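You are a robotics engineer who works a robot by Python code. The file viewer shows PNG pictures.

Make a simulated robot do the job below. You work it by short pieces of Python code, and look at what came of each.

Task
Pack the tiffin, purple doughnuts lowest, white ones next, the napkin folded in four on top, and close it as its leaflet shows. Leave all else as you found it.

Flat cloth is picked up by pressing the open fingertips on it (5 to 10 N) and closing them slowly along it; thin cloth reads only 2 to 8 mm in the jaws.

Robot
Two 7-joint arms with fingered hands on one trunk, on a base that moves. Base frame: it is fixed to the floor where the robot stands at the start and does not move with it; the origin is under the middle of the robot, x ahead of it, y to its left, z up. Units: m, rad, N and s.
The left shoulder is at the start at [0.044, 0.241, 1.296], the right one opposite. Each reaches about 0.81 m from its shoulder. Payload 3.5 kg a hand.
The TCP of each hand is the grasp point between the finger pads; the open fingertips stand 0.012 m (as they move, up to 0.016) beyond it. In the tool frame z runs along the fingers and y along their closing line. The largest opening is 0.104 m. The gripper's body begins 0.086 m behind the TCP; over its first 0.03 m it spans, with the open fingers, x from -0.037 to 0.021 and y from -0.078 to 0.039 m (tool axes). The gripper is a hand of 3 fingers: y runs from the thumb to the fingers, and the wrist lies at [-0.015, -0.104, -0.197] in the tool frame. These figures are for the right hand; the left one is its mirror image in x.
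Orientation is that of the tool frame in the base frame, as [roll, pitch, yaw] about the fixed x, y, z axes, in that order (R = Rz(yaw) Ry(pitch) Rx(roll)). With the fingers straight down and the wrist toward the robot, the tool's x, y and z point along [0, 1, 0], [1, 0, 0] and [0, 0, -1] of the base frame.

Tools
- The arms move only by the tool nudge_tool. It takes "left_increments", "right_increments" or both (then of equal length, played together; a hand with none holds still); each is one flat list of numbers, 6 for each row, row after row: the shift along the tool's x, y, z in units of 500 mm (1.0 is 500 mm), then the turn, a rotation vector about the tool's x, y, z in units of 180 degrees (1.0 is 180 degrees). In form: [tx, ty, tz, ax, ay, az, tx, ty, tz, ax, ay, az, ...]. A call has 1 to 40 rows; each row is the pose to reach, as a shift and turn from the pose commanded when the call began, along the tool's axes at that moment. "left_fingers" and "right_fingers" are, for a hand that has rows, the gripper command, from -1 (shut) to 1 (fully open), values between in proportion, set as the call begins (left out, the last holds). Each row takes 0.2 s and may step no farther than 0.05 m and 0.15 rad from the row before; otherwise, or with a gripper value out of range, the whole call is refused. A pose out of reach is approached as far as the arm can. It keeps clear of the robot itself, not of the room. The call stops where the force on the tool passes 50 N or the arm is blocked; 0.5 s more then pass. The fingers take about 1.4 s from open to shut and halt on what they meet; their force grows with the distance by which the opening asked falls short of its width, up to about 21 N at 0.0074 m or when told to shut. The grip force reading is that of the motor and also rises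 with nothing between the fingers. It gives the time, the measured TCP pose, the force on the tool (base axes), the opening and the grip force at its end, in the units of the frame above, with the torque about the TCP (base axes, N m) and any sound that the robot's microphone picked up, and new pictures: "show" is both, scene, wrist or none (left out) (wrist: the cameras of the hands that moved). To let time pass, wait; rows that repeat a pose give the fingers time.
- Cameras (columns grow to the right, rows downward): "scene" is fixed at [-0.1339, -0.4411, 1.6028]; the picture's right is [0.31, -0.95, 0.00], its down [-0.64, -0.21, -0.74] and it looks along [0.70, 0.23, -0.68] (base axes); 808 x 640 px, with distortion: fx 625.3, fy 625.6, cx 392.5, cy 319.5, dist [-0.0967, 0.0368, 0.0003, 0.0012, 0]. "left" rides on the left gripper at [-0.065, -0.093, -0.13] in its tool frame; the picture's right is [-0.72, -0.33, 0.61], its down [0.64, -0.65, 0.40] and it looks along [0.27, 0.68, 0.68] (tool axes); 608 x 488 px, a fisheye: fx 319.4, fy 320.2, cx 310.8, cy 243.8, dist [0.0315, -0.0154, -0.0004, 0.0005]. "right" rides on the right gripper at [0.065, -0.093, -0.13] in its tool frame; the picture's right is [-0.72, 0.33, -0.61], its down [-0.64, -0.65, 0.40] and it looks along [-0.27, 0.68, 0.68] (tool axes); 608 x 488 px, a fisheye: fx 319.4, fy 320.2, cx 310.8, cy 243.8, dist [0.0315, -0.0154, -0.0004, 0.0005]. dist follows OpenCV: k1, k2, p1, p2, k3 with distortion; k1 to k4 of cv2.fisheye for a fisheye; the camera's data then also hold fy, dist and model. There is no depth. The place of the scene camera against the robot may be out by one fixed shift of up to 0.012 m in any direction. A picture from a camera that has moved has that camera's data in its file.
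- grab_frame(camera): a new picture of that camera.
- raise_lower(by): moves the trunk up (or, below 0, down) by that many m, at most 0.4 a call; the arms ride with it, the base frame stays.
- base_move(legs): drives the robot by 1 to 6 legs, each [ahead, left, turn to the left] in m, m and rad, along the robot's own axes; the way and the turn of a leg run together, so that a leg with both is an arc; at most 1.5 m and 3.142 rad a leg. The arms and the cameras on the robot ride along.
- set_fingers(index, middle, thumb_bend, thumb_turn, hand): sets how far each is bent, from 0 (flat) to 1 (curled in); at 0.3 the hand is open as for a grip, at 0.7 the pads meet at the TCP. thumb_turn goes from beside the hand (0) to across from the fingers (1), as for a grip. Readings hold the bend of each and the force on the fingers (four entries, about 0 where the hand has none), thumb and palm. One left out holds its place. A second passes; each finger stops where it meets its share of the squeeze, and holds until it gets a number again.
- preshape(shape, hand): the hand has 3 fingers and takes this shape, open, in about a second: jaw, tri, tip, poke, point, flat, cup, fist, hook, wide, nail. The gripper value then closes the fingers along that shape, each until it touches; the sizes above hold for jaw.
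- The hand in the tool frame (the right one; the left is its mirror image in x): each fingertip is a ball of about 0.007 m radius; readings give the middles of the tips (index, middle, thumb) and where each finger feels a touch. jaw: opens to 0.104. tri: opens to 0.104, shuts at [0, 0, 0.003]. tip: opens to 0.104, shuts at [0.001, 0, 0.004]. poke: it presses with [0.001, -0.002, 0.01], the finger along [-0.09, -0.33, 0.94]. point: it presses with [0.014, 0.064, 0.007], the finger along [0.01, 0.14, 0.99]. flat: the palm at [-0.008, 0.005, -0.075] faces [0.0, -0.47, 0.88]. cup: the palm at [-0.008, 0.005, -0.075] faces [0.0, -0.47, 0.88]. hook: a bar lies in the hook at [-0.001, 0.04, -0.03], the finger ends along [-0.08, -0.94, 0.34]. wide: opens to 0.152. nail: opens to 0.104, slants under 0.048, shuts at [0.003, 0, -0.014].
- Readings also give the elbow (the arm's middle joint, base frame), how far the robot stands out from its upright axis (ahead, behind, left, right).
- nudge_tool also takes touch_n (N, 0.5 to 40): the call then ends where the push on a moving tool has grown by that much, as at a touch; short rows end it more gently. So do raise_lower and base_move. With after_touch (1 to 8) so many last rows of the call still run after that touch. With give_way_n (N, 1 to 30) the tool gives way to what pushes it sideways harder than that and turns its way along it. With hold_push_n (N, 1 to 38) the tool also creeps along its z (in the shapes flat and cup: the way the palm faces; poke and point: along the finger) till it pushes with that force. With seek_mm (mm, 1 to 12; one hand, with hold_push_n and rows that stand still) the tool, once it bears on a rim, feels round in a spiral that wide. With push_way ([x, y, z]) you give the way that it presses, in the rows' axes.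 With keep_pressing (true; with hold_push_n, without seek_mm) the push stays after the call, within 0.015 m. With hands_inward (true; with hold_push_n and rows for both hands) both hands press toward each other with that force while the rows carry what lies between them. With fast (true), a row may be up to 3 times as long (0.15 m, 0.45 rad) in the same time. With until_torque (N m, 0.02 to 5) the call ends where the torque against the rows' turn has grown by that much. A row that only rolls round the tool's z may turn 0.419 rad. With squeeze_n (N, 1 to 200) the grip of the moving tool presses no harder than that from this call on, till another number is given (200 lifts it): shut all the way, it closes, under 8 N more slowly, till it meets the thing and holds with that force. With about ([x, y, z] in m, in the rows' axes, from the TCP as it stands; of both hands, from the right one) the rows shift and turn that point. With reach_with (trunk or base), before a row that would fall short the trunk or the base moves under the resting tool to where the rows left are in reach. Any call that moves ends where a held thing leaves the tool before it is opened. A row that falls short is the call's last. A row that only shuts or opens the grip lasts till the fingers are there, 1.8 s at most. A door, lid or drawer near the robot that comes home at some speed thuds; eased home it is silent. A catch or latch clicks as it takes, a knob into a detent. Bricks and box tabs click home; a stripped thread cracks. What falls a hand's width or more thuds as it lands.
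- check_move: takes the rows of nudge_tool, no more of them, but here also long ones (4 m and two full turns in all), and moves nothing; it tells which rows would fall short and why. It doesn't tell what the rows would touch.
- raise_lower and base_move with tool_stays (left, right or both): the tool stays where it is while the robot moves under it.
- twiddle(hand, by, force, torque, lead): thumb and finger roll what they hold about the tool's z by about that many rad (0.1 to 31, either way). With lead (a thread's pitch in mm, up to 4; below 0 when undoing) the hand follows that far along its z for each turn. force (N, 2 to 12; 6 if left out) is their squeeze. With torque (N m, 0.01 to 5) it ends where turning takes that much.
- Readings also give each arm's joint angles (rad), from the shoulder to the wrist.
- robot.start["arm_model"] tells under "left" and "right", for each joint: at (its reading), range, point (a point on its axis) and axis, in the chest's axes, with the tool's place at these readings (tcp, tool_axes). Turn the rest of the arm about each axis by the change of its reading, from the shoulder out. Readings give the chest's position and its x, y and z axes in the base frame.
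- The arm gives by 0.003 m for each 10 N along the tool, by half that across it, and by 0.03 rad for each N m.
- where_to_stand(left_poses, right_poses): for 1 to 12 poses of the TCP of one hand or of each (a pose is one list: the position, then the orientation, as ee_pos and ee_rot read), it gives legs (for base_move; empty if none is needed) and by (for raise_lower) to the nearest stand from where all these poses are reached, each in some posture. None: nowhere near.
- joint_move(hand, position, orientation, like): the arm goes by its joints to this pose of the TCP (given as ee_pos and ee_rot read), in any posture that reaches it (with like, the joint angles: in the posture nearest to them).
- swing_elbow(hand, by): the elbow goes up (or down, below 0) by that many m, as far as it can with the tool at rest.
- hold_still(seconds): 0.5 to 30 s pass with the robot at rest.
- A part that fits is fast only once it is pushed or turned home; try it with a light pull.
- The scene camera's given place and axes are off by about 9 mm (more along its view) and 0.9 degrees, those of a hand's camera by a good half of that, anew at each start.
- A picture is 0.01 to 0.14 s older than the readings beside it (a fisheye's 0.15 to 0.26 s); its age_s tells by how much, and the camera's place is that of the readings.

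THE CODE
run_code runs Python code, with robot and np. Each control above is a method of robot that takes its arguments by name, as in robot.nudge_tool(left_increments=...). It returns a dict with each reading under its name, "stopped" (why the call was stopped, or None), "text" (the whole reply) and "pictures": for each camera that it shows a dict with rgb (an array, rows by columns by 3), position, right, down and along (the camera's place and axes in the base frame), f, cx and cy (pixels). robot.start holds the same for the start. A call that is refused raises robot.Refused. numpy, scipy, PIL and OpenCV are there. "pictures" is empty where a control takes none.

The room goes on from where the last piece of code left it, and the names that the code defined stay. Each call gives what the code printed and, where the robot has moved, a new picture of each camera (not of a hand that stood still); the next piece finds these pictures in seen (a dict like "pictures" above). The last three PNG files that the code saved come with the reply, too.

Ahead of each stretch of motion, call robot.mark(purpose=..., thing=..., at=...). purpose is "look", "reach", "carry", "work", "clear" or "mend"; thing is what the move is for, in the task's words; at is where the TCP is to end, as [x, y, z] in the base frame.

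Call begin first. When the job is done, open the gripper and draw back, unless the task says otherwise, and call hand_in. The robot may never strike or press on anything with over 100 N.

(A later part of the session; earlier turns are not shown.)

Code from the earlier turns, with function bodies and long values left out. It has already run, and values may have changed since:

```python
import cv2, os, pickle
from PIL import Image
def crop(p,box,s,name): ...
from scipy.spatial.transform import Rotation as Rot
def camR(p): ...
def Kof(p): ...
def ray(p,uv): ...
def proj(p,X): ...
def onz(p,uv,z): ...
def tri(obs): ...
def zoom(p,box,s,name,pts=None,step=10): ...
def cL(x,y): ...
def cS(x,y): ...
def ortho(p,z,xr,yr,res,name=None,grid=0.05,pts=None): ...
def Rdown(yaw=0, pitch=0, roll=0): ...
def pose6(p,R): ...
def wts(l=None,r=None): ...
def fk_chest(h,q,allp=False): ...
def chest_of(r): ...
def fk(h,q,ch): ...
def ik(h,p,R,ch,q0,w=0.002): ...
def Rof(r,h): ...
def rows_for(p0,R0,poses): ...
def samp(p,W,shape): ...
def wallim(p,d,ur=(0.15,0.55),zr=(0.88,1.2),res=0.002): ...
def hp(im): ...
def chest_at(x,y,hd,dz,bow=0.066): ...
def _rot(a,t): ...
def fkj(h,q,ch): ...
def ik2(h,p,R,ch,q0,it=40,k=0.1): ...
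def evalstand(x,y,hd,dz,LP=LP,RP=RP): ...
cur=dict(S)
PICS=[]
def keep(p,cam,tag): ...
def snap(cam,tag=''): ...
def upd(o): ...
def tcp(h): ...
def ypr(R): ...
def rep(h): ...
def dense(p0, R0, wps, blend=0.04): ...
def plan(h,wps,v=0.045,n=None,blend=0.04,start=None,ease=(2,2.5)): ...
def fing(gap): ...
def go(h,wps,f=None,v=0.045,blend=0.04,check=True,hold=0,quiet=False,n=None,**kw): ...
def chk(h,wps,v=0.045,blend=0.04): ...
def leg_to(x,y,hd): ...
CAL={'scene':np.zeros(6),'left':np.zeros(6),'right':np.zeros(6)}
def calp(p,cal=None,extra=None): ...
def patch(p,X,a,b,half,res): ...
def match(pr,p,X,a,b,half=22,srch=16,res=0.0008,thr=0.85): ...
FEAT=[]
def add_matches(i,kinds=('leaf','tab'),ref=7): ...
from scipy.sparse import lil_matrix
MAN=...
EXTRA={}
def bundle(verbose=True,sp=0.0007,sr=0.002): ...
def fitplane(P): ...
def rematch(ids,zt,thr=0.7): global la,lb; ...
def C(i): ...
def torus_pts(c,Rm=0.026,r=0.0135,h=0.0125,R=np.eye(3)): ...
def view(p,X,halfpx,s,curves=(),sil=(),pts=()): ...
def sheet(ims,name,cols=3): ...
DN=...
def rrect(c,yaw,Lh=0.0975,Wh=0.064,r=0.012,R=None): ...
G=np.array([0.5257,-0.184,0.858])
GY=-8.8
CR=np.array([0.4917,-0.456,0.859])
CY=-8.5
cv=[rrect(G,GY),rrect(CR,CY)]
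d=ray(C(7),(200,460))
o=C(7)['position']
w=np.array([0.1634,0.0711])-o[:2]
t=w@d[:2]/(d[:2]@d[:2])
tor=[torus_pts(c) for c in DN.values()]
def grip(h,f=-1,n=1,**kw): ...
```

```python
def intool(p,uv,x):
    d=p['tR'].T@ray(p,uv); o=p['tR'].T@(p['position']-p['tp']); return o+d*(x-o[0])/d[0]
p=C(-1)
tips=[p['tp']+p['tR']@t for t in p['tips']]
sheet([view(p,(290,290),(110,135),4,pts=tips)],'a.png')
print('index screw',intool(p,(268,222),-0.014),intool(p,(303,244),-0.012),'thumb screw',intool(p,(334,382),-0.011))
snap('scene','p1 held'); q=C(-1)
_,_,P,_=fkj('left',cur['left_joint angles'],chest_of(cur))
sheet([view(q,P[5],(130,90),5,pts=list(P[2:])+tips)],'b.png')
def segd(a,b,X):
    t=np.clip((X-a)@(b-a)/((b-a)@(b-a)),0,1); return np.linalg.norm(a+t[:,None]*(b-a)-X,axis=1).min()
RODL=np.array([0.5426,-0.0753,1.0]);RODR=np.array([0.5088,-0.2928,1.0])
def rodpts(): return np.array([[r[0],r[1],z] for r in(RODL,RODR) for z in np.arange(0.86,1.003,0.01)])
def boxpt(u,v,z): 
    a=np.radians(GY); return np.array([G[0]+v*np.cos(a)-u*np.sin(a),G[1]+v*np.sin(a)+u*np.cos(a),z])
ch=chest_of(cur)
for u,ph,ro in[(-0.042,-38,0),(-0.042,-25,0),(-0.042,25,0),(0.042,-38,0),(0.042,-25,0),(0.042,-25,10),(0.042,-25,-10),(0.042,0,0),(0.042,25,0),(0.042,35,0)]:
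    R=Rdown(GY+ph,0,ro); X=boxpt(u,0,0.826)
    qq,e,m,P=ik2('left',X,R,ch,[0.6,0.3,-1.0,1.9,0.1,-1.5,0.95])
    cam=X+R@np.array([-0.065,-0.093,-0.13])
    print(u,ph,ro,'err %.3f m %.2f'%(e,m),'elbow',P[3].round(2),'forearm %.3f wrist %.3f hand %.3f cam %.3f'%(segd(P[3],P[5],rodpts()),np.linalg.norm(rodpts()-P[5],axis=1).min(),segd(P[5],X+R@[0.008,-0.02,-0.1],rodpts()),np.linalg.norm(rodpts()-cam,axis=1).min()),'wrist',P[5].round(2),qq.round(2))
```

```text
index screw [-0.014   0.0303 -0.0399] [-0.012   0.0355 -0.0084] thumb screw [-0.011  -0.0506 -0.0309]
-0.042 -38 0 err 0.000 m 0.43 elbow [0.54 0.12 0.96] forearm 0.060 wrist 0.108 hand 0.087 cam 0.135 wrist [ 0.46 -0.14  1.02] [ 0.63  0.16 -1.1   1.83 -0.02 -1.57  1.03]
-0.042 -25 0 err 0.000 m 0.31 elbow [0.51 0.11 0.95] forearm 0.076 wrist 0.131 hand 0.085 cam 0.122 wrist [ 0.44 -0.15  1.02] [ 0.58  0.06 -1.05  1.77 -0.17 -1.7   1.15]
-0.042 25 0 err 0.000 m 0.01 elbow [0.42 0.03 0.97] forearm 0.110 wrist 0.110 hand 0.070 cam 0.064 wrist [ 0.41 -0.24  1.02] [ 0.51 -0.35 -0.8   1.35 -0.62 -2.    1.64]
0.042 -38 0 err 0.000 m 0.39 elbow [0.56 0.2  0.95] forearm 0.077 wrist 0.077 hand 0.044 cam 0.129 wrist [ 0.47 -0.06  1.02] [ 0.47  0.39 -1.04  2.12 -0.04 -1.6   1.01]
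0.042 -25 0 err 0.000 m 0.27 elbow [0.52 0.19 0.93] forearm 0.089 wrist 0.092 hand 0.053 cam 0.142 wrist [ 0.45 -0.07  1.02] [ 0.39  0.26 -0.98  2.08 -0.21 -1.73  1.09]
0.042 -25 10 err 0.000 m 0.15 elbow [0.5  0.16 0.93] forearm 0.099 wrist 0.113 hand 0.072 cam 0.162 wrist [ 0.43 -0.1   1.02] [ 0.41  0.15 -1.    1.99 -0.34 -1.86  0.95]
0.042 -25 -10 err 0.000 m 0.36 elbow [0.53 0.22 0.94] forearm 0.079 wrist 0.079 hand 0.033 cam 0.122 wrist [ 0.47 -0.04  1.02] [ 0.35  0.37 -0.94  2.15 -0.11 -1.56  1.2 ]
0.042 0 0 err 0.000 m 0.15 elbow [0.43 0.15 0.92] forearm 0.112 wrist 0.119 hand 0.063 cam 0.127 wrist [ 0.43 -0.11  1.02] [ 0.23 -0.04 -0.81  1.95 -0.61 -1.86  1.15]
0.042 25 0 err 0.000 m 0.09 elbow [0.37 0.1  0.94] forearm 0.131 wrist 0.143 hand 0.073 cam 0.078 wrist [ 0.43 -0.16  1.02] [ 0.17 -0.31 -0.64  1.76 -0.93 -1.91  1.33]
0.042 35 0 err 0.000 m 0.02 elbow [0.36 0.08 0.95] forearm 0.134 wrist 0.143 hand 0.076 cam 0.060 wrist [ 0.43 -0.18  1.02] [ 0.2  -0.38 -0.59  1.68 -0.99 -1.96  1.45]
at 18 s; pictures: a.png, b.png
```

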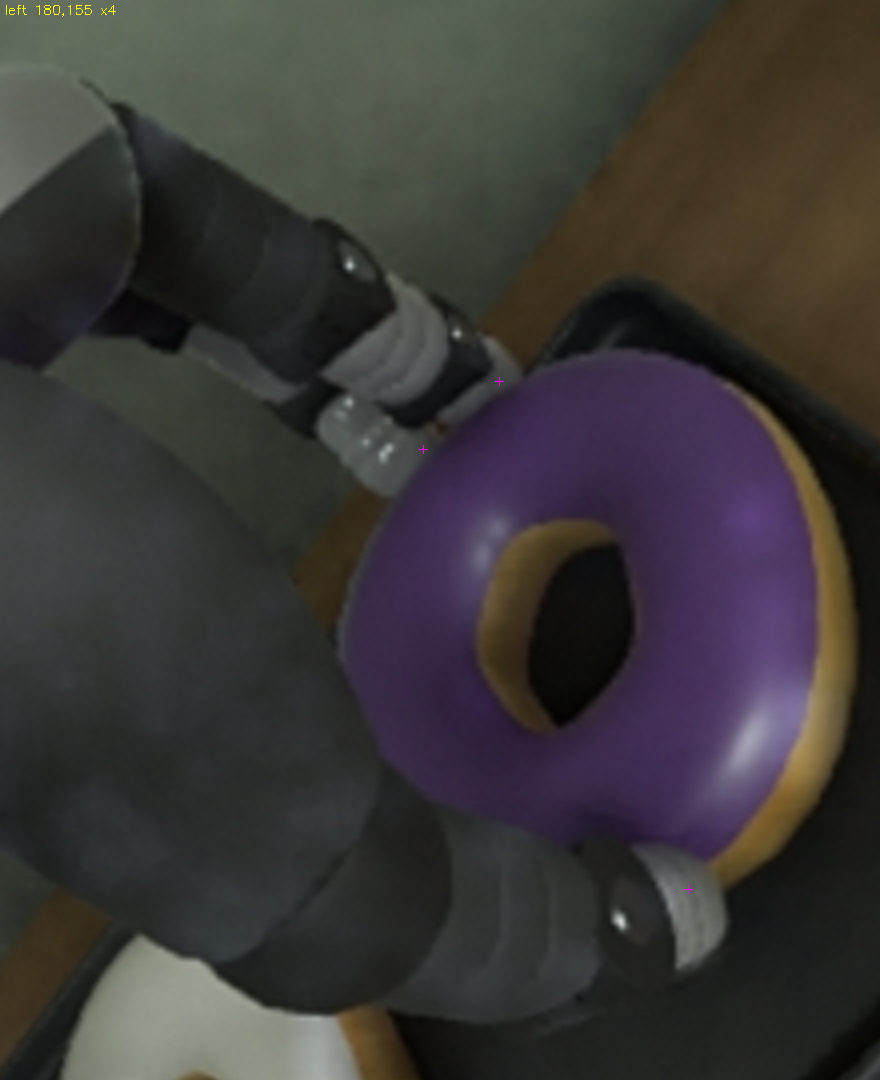

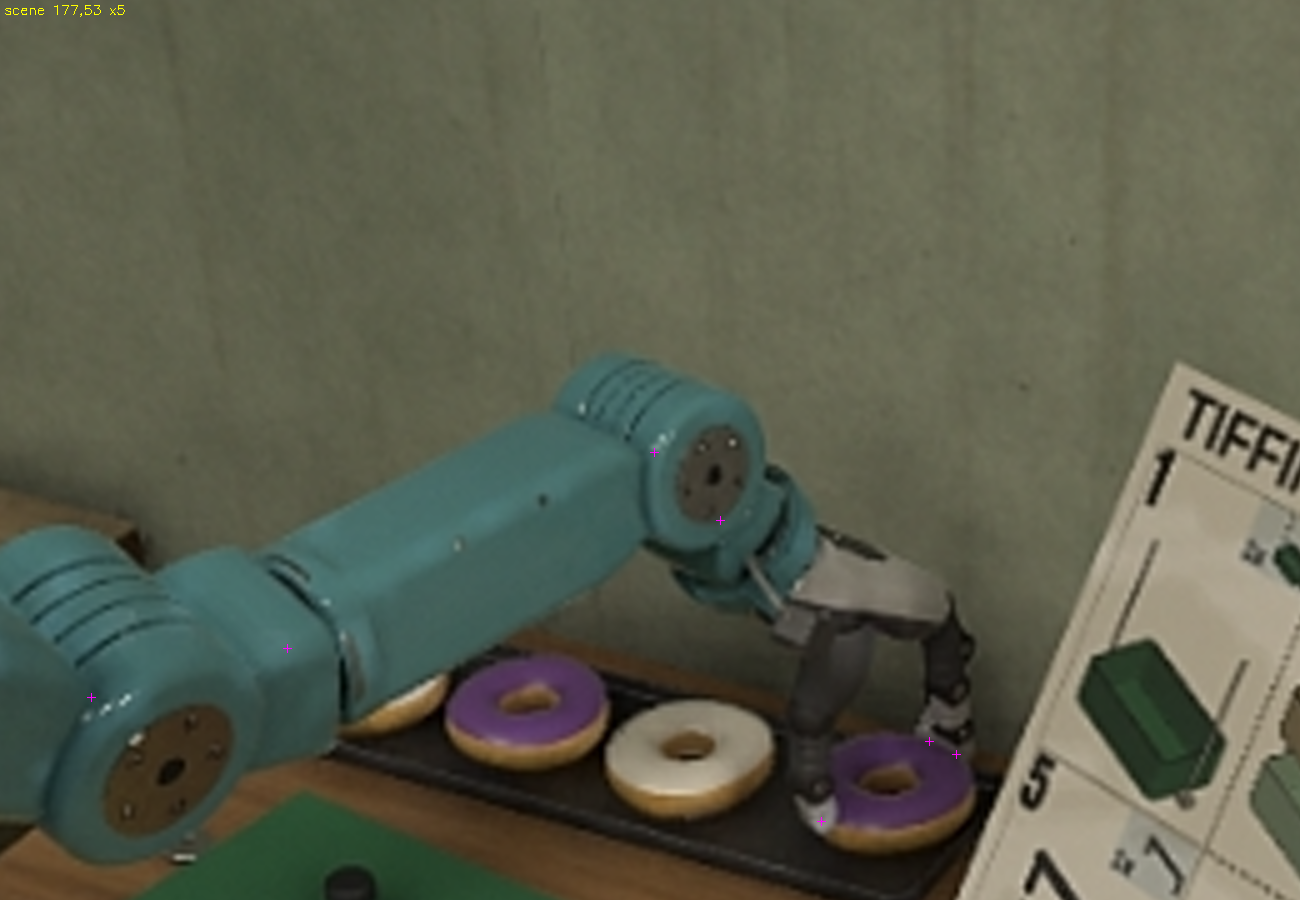

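```python
G=np.array([0.5262,-0.184,0.859])
Rp=Rdown(GY-31,0,5)
robot.mark(purpose='carry',thing='purple doughnut',at=list(map(float,boxpt(-0.047,-0.002,0.829))))
p,R=tcp('left')
go('left',[(p+[-0.004,0,0.05],R,0.025),((0.80,-0.005,0.96),Rdown(-32),0.08),((0.64,-0.14,0.965),Rp,0.06),(boxpt(-0.047,0.0,0.935),Rp,0.03),(boxpt(-0.047,-0.002,0.885),Rp)],v=0.04)
for c in('left','right','scene'): snap(c,'p1 over box')
def armclear(h='left'):
    _,_,P,_=fkj(h,cur[h+'_joint angles'],chest_of(cur)); return P
P=armclear(); ch=chest_of(cur)
qq,e,m,P2=ik2('left',boxpt(-0.047,-0.002,0.828),Rp,ch,cur['left_joint angles'],k=0)
print('forearm now %.3f, at bottom %.3f'%(segd(P[3],P[5],rodpts()),segd(P2[3],P2[5],rodpts())),qq,m)
cv=[rrect(G,GY)]
sheet([view(C(-3),(330,300),(200,180),2.5,curves=cv),view(C(-1),G,(110,100),4.5,curves=cv)],'a.png',2)
```

```text
left t=19.3 stop: stopped in row 3 (left hand): the held thing left the tool; the commanded pose is now the measured one | p [1.0005 0.0116 0.8558] ypr [-24.     0.15   0.  ] F [0.3, -0.7, -0.3] M [0.0, 0.01, 0.01] gap 0.0598 grip 0.1 ff [0.0, 0.0, 0.0, 0.0, 0.0, 0.1] elbow [0.6545, 0.1759, 1.0345] q [ 0.86  0.48  0.02  0.94  0.33 -1.08  0.02]
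    ["left joints allow a turn about the tool's z of: [0.524, -1.047]", 'stopped in row 3 (left hand): the held thing left the tool; the commanded pose is now the measured one']
forearm now 0.279, at bottom 0.113 [ 0.3121 -0.1946 -0.751   1.7413 -0.5117 -1.5804  0.6567] 0.20679754216015844
at 20 s; pictures: scene, left, a.png
```

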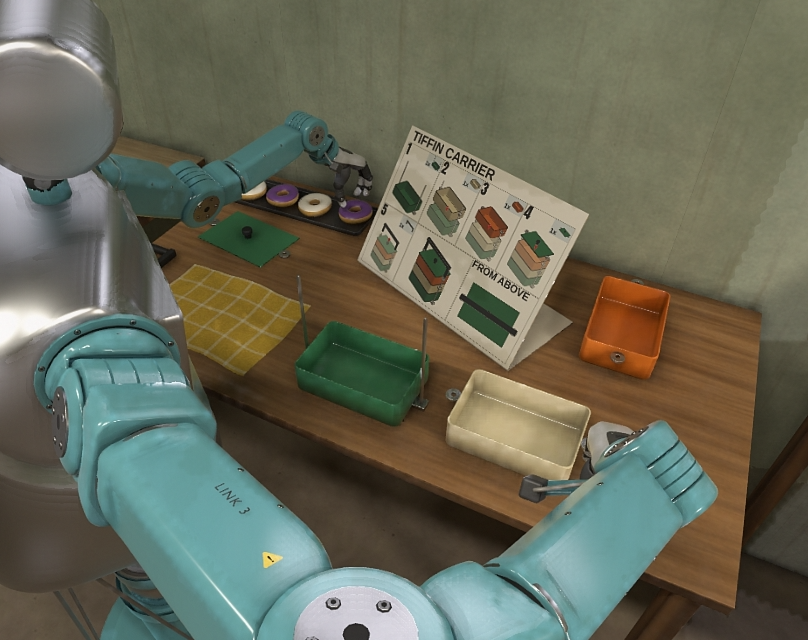

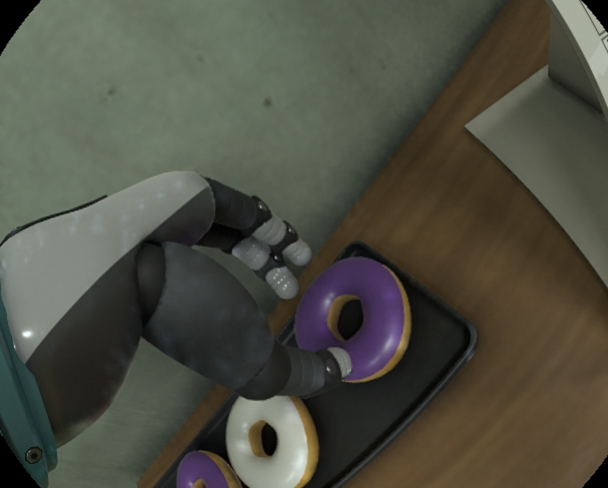

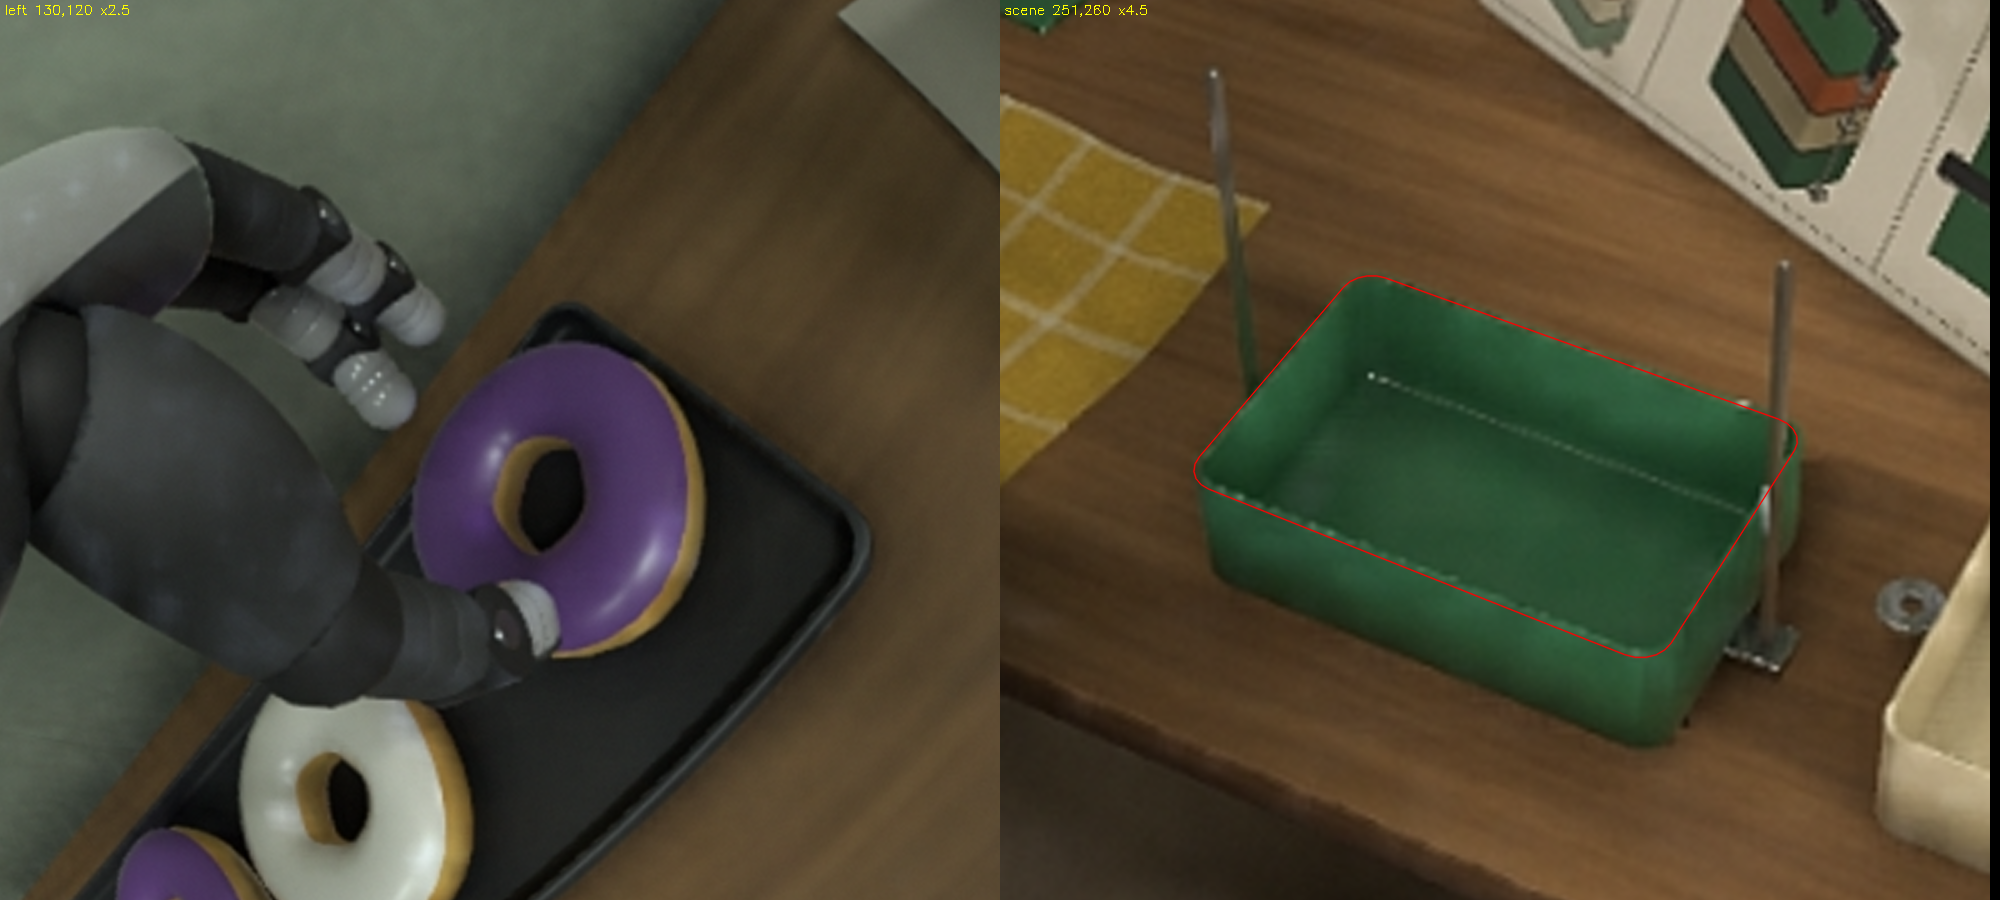

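```python
for i,p in enumerate(PICS): print(i,p['cam'],p['tag'],end='; ')
def sph(c,r=0.007):
    a,b=np.meshgrid(np.linspace(0,2*np.pi,30),np.linspace(0,np.pi,15)); return np.array(c)+r*np.c_[(np.cos(a)*np.sin(b)).ravel(),(np.sin(a)*np.sin(b)).ravel(),np.cos(b).ravel()]
ims=[]
for i in(12,8):
    p=C(i); tp=[sph(p['tp']+p['tR']@t) for t in p['tips']]
    ims.append(view(p,(280,260),(55,50),7,sil=tp)); ims.append(view(p,p['tp']+p['tR']@p['tips'][2],(55,50),7,sil=tp))
sheet(ims,'a.png',2)
sheet([view(C(i),DN['p1'],(95,120),3.3,sil=[torus_pts(DN['p1']),torus_pts(DN['w1'])]) for i in(8,10,12)],'b.png',3)
print(cur['left_fingertips'])
```

```text
0 scene start; 1 left start; 2 right start; 3 left out; 4 scene out; 5 left A0; 6 right A0; 7 scene A0; 8 left over p1; 9 scene over p1; 10 left p1 held; 11 scene p1 held; 12 left p1 over box; 13 right p1 over box; 14 scene p1 over box; [[-0.0057, 0.0464, 0.004], [0.01, 0.0324, 0.0035], [0.0004, -0.0312, 0.0039]]
at 20 s; pictures: a.png, b.png
```

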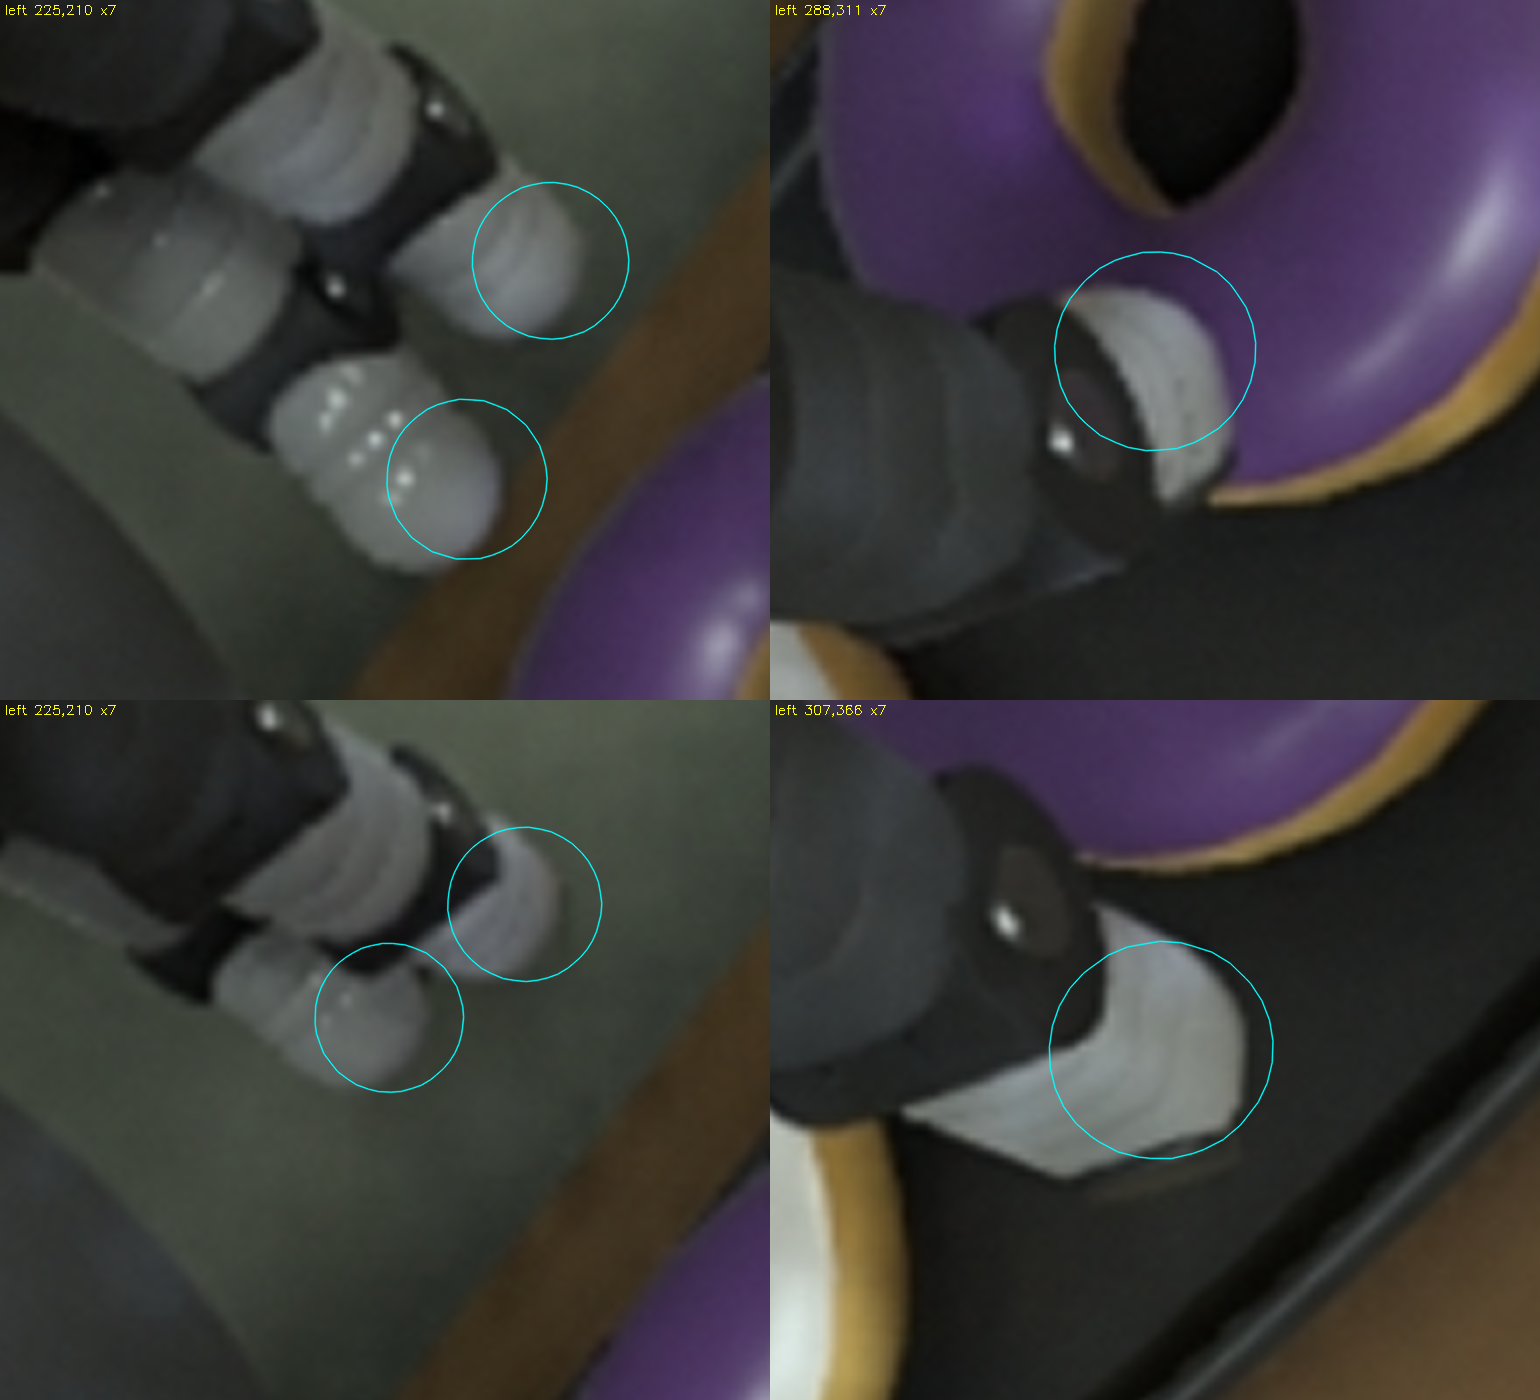

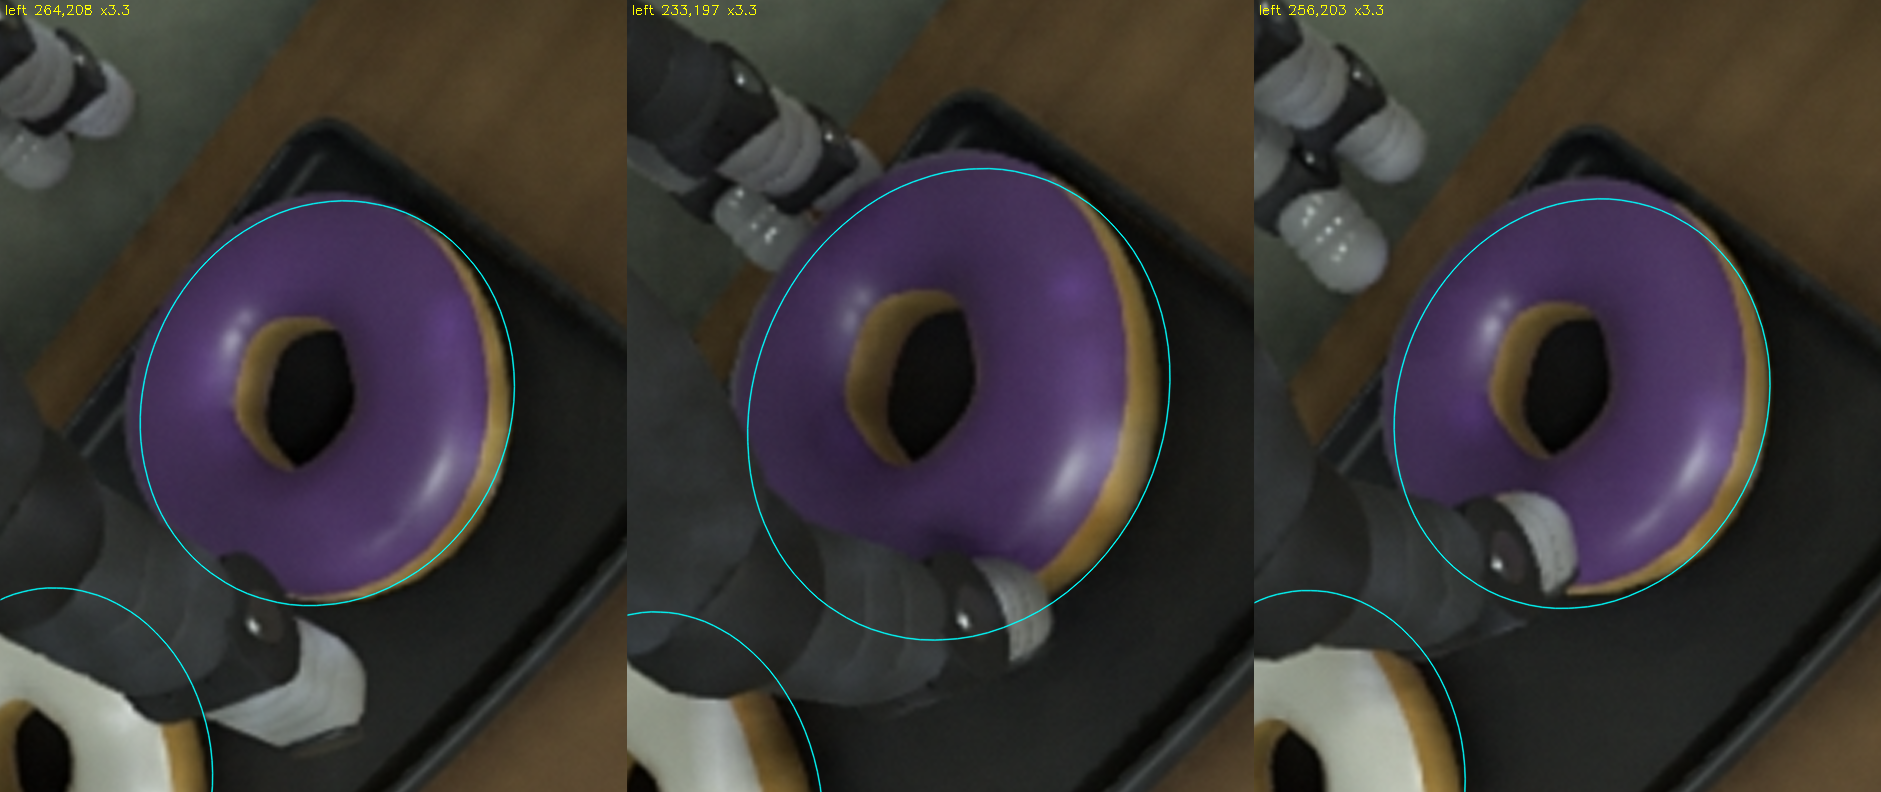

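```python
p=C(13); tp=[sph(p['tp']+p['tR']@t) for t in p['tips']]
sheet([view(p,(345,230),(55,50),7,sil=tp),view(p,(265,405),(55,50),7,sil=tp)],'a.png',2)
p=C(1); tp=[sph(p['tp']+p['tR']@t) for t in p['tips']]
sheet([view(p,(275,235),(55,50),7,sil=tp),view(p,(355,415),(55,50),7,sil=tp)],'b.png',2)
```

```text
at 20 s; pictures: a.png, b.png
```

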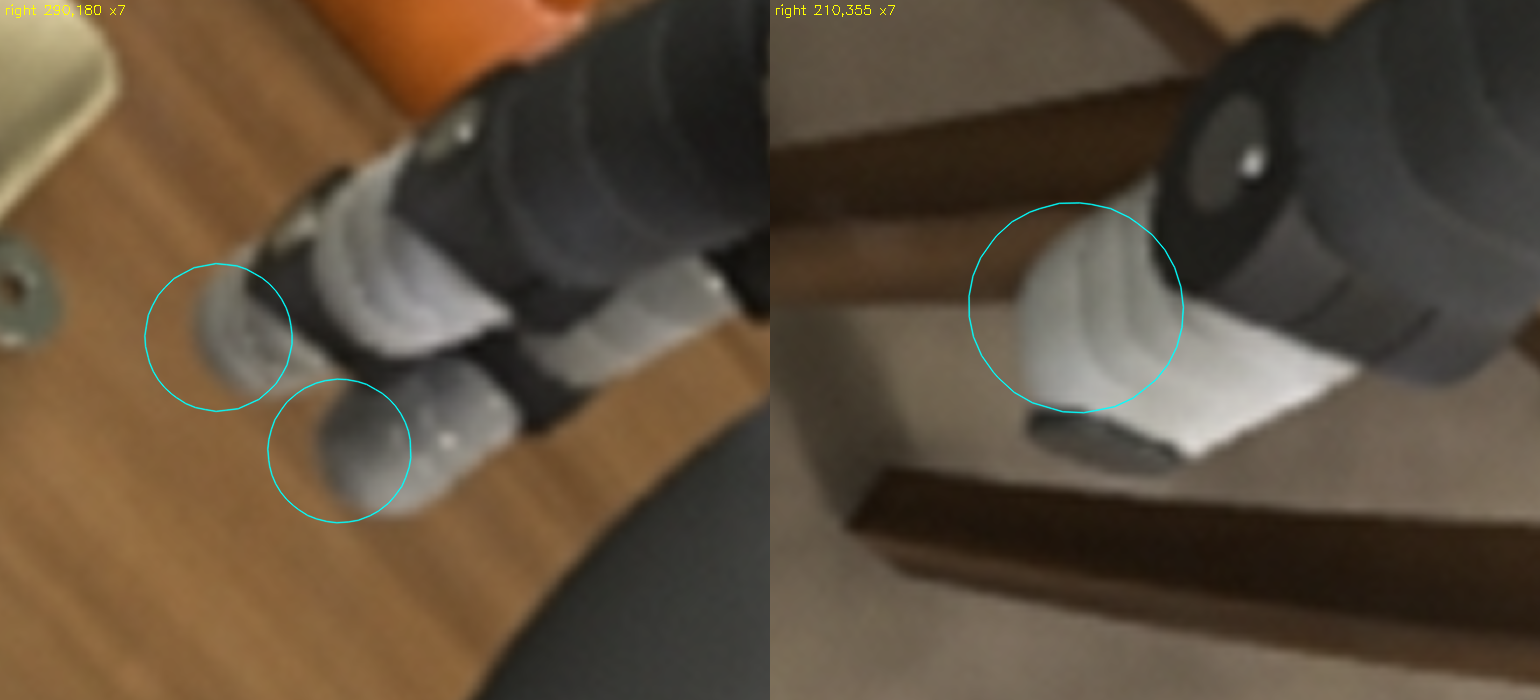

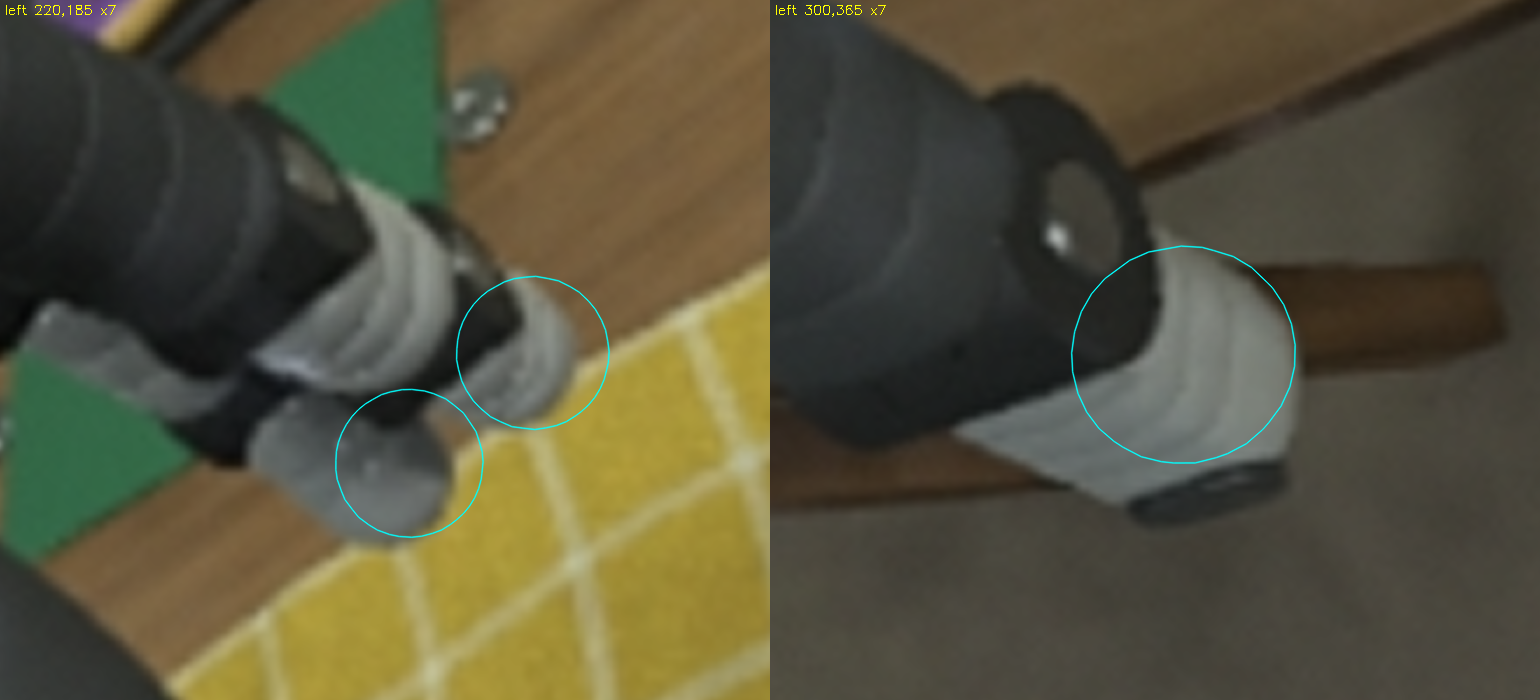

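```python
import scipy.sparse as sps, scipy.sparse.linalg as spl
from scipy.optimize._numdiff import approx_derivative, group_columns
z7=lambda x0,y0,x,y:np.array([x0+(x+.5)/7-.5,y0+(y+.5)/7-.5])
TIP=[(12,0,z7(225,210,503,262)),(12,1,z7(225,210,421,493)),(12,2,z7(288,311,1130-770,388)),(8,0,z7(225,210,484,203)),(8,1,z7(225,210,351,314)),(8,2,z7(307,366,1135-770,355)),
 (1,0,z7(220,185,498,345)),(1,1,z7(220,185,380,472)),(1,2,z7(300,365,1187-770,370)),(13,0,z7(290,180,271,325)),(13,1,z7(290,180,390,448)),(13,2,z7(210,355,1122-770,320))]
ZCON=[]  # (index in feature list key, z, sigma)
def bundle(verbose=True,sp=0.0007,sr=0.002,tipsig=2.0):
    F=[f for f in FEAT+MAN if 'obs' in f and len(f['obs'])>=2]
    ids=sorted({i for f in F for i in f['obs']}); hid=[i for i in ids if PICS[i]['cam']!='scene']
    X0=np.array([tri([(C(i),u) for i,u in f['obs'].items()])[0] for f in F])
    ob={i:([k for k,f in enumerate(F) if i in f['obs']],np.array([f['obs'][i] for f in F if i in f['obs']])) for i in ids}
    cams=['scene','left','right']; nh=len(hid); n0=18+6*nh
    pri=np.r_[[.007,.007,.011],[.009]*3,[.003]*3,[.005]*3,[.003]*3,[.005]*3,np.tile([sp]*3+[sr]*3,nh)]
    zc=[(k,)+f['z'] for k,f in enumerate(F) if 'z' in f]
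    def res(x):
        cal={c:x[6*k:6*k+6] for k,c in enumerate(cams)}; X=x[n0:].reshape(-1,3); r=[x[:n0]/pri]
        for i in ids:
            e=x[18+6*hid.index(i):24+6*hid.index(i)] if i in hid else None
            r.append((proj(calp(PICS[i],cal,e),X[ob[i][0]])-ob[i][1]).ravel()/0.3)
        for i,k,u in TIP:
            p=PICS[i]; r.append((proj(calp(p,cal),p['tp']+p['tR']@p['tips'][k])-u)/tipsig)
        r.append(np.array([(X[k,2]-z)/s for k,z,s in zc]))
        return np.concatenate(r)
    x0=np.r_[np.concatenate([CAL[c] for c in cams]),np.concatenate([EXTRA.get(i,np.zeros(6)) for i in hid]),X0.ravel()]
    m=len(res(x0)); Sp=lil_matrix((m,len(x0)),dtype=int); Sp[np.arange(n0),np.arange(n0)]=1; r=n0
    for i in ids:
        n=len(ob[i][0]); k=cams.index(PICS[i]['cam']); Sp[r:r+2*n,6*k:6*k+6]=1
        if i in hid: Sp[r:r+2*n,18+6*hid.index(i):24+6*hid.index(i)]=1
        for j,f in enumerate(ob[i][0]): Sp[r+2*j:r+2*j+2,n0+3*f:n0+3*f+3]=1
        r+=2*n
    rt=r; Sp[r:r+2*len(TIP),6:18]=1; r+=2*len(TIP)
    for j,(k,z,s) in enumerate(zc): Sp[r+j,n0+3*k+2]=1
    Sp=Sp.tocsr(); grp=group_columns(Sp); x=x0
    for it in range(8):
        r_=res(x); J=approx_derivative(res,x,method='2-point',abs_step=1e-6,sparsity=(Sp,grp))
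        w=1/(1+(r_/1.5)**2) if it>1 else np.ones(m); w[:n0]=1; w[rt:]=1
        H=(J.T@sps.diags(w)@J).tocsc(); x=x-spl.spsolve(H,J.T@(w*r_))
    for k,c in enumerate(cams): CAL[c]=x[6*k:6*k+6].copy()
    for k,i in enumerate(hid): EXTRA[i]=x[18+6*k:24+6*k].copy()
    for f,X in zip(F,x[n0:].reshape(-1,3)): f['Xb']=X
    r_=res(x); r=n0
    if verbose:
        E=np.zeros((len(x),18));E[:18]=np.eye(18); sd=np.sqrt(np.diag(spl.splu(H).solve(E)[:18]))
        for k,c in enumerate(cams): print(c,CAL[c],'sd',sd[6*k:6*k+6])
        for i in ids:
            n=len(ob[i][0]); print(i,PICS[i]['cam'],PICS[i]['tag'],n,'med px %.2f'%(np.median(np.abs(r_[r:r+2*n]))*.3),EXTRA.get(i,'')); r+=2*n
        print('tip res',(r_[rt:rt+2*len(TIP)]*tipsig).round(1))
    return F
rematch([1,2,3,5,6,13],0.8023)
F=bundle()
for f in MAN: print(f['k'],f['Xb'])
T=np.array([f['Xb'] for f in F if f['k']=='tab']); print(len(T),np.percentile(T[:,2],[5,25,50,75,95]),fitplane(T))
```

```text
{1: 129, 2: 52, 3: 55, 5: 64, 6: 51, 13: 54}
scene [ 0.0042  0.0017 -0.015  -0.0017  0.0066 -0.0035] sd [0.0021 0.0019 0.0013 0.0018 0.002  0.0016]
left [ 0.003  -0.0022  0.0066 -0.0022 -0.0065 -0.0025] sd [0.0005 0.0006 0.0011 0.002  0.0021 0.0017]
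right [-0.0024  0.0034  0.0014 -0.0063  0.0076  0.004 ] sd [0.0007 0.0009 0.0014 0.0024 0.0025 0.0017]
1 left start 132 med px 0.02 [ 0.0005  0.0006  0.     -0.0002 -0.0005  0.001 ]
2 right start 55 med px 0.03 [ 0.     -0.      0.0001 -0.0024 -0.0008  0.0005]
3 left out 55 med px 0.02 [ 0.0005 -0.0003  0.0002  0.0011 -0.0008 -0.0016]
5 left A0 64 med px 0.02 [-0.0009  0.0003 -0.0004  0.0003  0.0002  0.0029]
6 right A0 51 med px 0.03 [-0.0002 -0.0004  0.0003  0.0042  0.0002 -0.0022]
7 scene A0 206 med px 0.03 
13 right p1 over box 54 med px 0.03 [ 0.     -0.0001 -0.0003 -0.0026 -0.0002 -0.0001]
tip res [ 2.9 -0.1  2.5 -1.4 -0.3 -3.1  1.9  0.2  1.5  0.8 -0.1  2.8  0.4  0.7 -0.4 -1.5 -5.4  0.2 -2.2  0.3 -1.9 -0.9  0.6 -0.4]
rodL [ 0.5433 -0.0758  0.9958]
rodR [ 0.5093 -0.2929  0.9975]
eyeL [ 0.508  -0.3468  0.8503]
eyeR [ 0.4762 -0.5644  0.849 ]
eyeO [ 0.6851 -0.5968  0.8423]
114 [0.7984 0.799  0.7993 0.7998 0.8023] (array([0.6585, 0.1276, 0.7993]), array([ 0.0005, -0.0013, -1.    ]))
at 20 s; pictures: none, as the robot has not moved
```

```python
ZT=0.798
print('tray far corner',tri([(C(8),(264+322/3.3-.5,208+122/3.3-.5)),(C(10),(233+(968-627)/3.3-.5,197+95/3.3-.5)),(C(5),(221+560/6-.5,195+90/6-.5)),(C(12),(256+(1585-1254)/3.3-.5,203+130/3.3-.5))]))
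print('tray near corner',tri([(C(5),(221+828/6-.5,195+268/6-.5)),(C(3),(370+564/3.2-.5,100/3.2-.5)),(C(8),(209+940/3.5-.5,198+465/3.5-.5))]))
DN['p1']=np.array([1.0075,0.012,0.815]);DN['w1']=np.array([1.006,0.111,0.815]);DN['p2']=np.array([1.021,0.2015,0.815]);DN['w2']=np.array([1.023,0.29,0.815])
tor=[torus_pts(c) for c in DN.values()]
sheet([view(C(12),DN['p1']+[0,0.02,0],(110,130),3.3,sil=tor[:2]),view(C(14),(1.01,0.15,0.82),(85,60),7,sil=tor)],'a.png',2)
ortho(C(12),0.809,(0.92,1.09),(-0.06,0.16),0.0003,'b.png',grid=0.02)
```

```text
tray far corner (array([ 1.0459, -0.0385,  0.8045]), [[1.0, 0.8], [0.6, -0.9], [-0.5, 0.8], [-0.3, -1.7]])
tray near corner (array([ 0.9415, -0.0267,  0.8018]), [[-0.2, 0.5], [-0.6, -0.1], [2.5, -1.8]])
at 20 s; pictures: b.png
```

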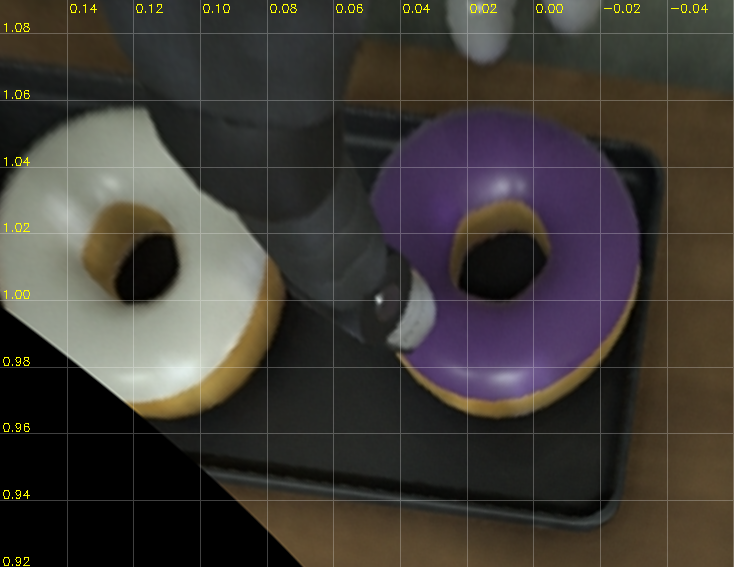

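```python
robot.mark(purpose='mend',thing='purple doughnut',at=[1.0065,0.011,0.816])
go('left',[((1.007,0.0115,0.84),Rdown(-24,2),0.01),((1.007,0.0115,0.815),Rdown(-24,2))],f=fing(0.1),v=0.012,touch_n=3)
grip('left',-1,squeeze_n=9)
```

```text
left t=22.3 stop: None | p [1.0064 0.0127 0.8149] ypr [-23.93   1.98  -0.17] F [0.1, -0.4, 0.3] M [-0.03, 0.04, -0.01] gap 0.0962 grip 0.0 ff [0.0, 0.0, 0.1, 0.0, 0.3, 0.0] elbow [0.65, 0.1713, 1.0356] q [ 0.86  0.46  0.02  0.78  0.34 -0.9  -0.03]
    ["left joints allow a turn about the tool's z of: [0.349, -0.873]"]
left t=23.3 stop: None | p [1.005  0.0122 0.8159] ypr [-24.05   1.75   0.  ] F [0.5, 0.2, 1.4] M [0.07, 0.1, -0.01] gap 0.082 grip 0.0 ff [0.1, 0.5, 0.0, 0.1, 1.7, 0.1] elbow [0.6537, 0.1684, 1.0361] q [ 0.86  0.46  0.02  0.78  0.34 -0.9  -0.03]
    ["left joints allow a turn about the tool's z of: [0.349, -0.873]"]
   tips [[-0.0067, 0.0532, 0.0046], [0.011, 0.0472, 0.0044], [0.0, -0.0466, 0.0031]]
at 23 s; pictures: scene, left
```

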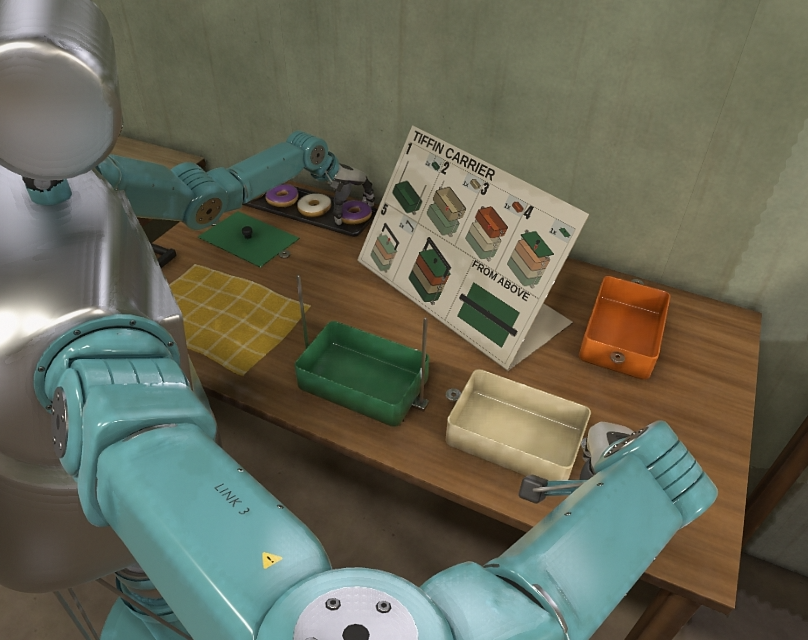

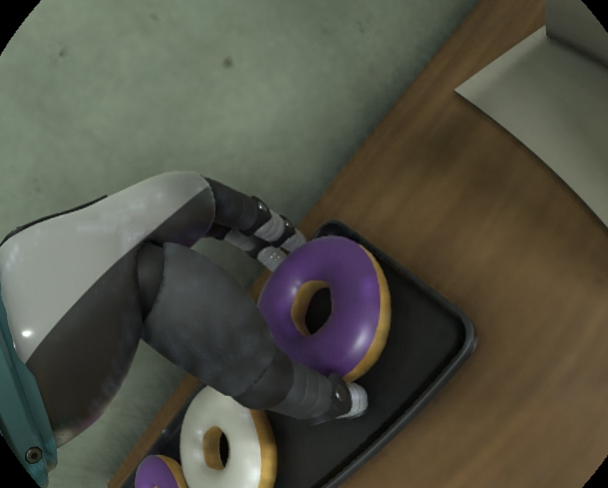

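```python
upd(robot.hold_still(seconds=0.5)); rep('left'); print(cur['left_fingertips']); print(cur['text'])
```

```text
left t=23.8 stop: None | p [1.0048 0.0124 0.816 ] ypr [-24.05   1.75   0.  ] F [-0.9, -0.3, 1.6] M [0.02, 0.1, 0.01] gap 0.0772 grip 3.8 ff [0.2, 0.4, 0.0, 0.0, 3.1, 0.0] elbow [0.6537, 0.1684, 1.0361] q [ 0.86  0.46  0.02  0.78  0.34 -0.9  -0.03]
[[-0.0067, 0.0532, 0.0046], [0.0109, 0.0486, 0.0049], [0.0005, -0.0424, 0.0026]]
time: 23.8
left_ee_pos: [1.0048, 0.0124, 0.816]
left_ee_rot: [3.111, 0.0, 1.151]
left_contact_force: [-0.9, -0.3, 1.6]
left_mean force: [-0.41, -0.13, 1.86]
left_moment: [0.02, 0.1, 0.01]
left_finger_gap: 0.0772
left_grip_force: 3.8
left_shape: jaw
left_bend: [0.35, 0.39, 0.44, 0.99]
left_finger forces: [0.2, 0.4, 0.0, 0.0, 3.1, 0.0]
left_fingertips: [[-0.0067, 0.0532, 0.0046], [0.0109, 0.0486, 0.0049], [0.0005, -0.0424, 0.0026]]
left_touch: [-, [0.0092, 0.0416, 0.0067], [-0.0024, -0.0438, 0.0091]]
left_joint angles: [0.859, 0.457, 0.021, 0.782, 0.337, -0.904, -0.026]
left_elbow: [0.6537, 0.1684, 1.0361]
right_ee_pos: [0.2693, -0.548, 1.0149]
right_ee_rot: [3.141, 0.004, 1.57]
right_contact_force: [0.5, -0.6, -0.3]
right_mean force: [0.04, -0.1, -0.14]
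right_moment: [0.01, 0.0, -0.03]
right_finger_gap: 0.1037
right_grip_force: 0.0
right_shape: jaw
right_bend: [0.3, 0.3, 0.3, 0.97]
right_finger forces: [0.1, 0.1, 0.0, 0.0, 0.0, 0.0]
right_fingertips: [[0.0064, 0.0583, 0.0029], [-0.0106, 0.0589, 0.0036], [0.0002, -0.0591, 0.0021]]
right_joint angles: [-0.34, 1.829, 0.244, 1.737, 2.189, -0.773, -0.726]
right_elbow: [-0.0605, -0.407, 1.2807]
trunk travel left (down, up): [-0.311, 0.443]
robot x, y, heading: [0.2037, 0.0717, -0.734]
stands out: [0.704, 0.24, 0.534, 0.595]
chest position: [0.2355, 0.0415, 1.2174]
chest axes: [[0.739, -0.6632, -0.1181], [0.6679, 0.7442, 0.0002], [0.0878, -0.079, 0.993]]
at 24 s; pictures: scene, left
```

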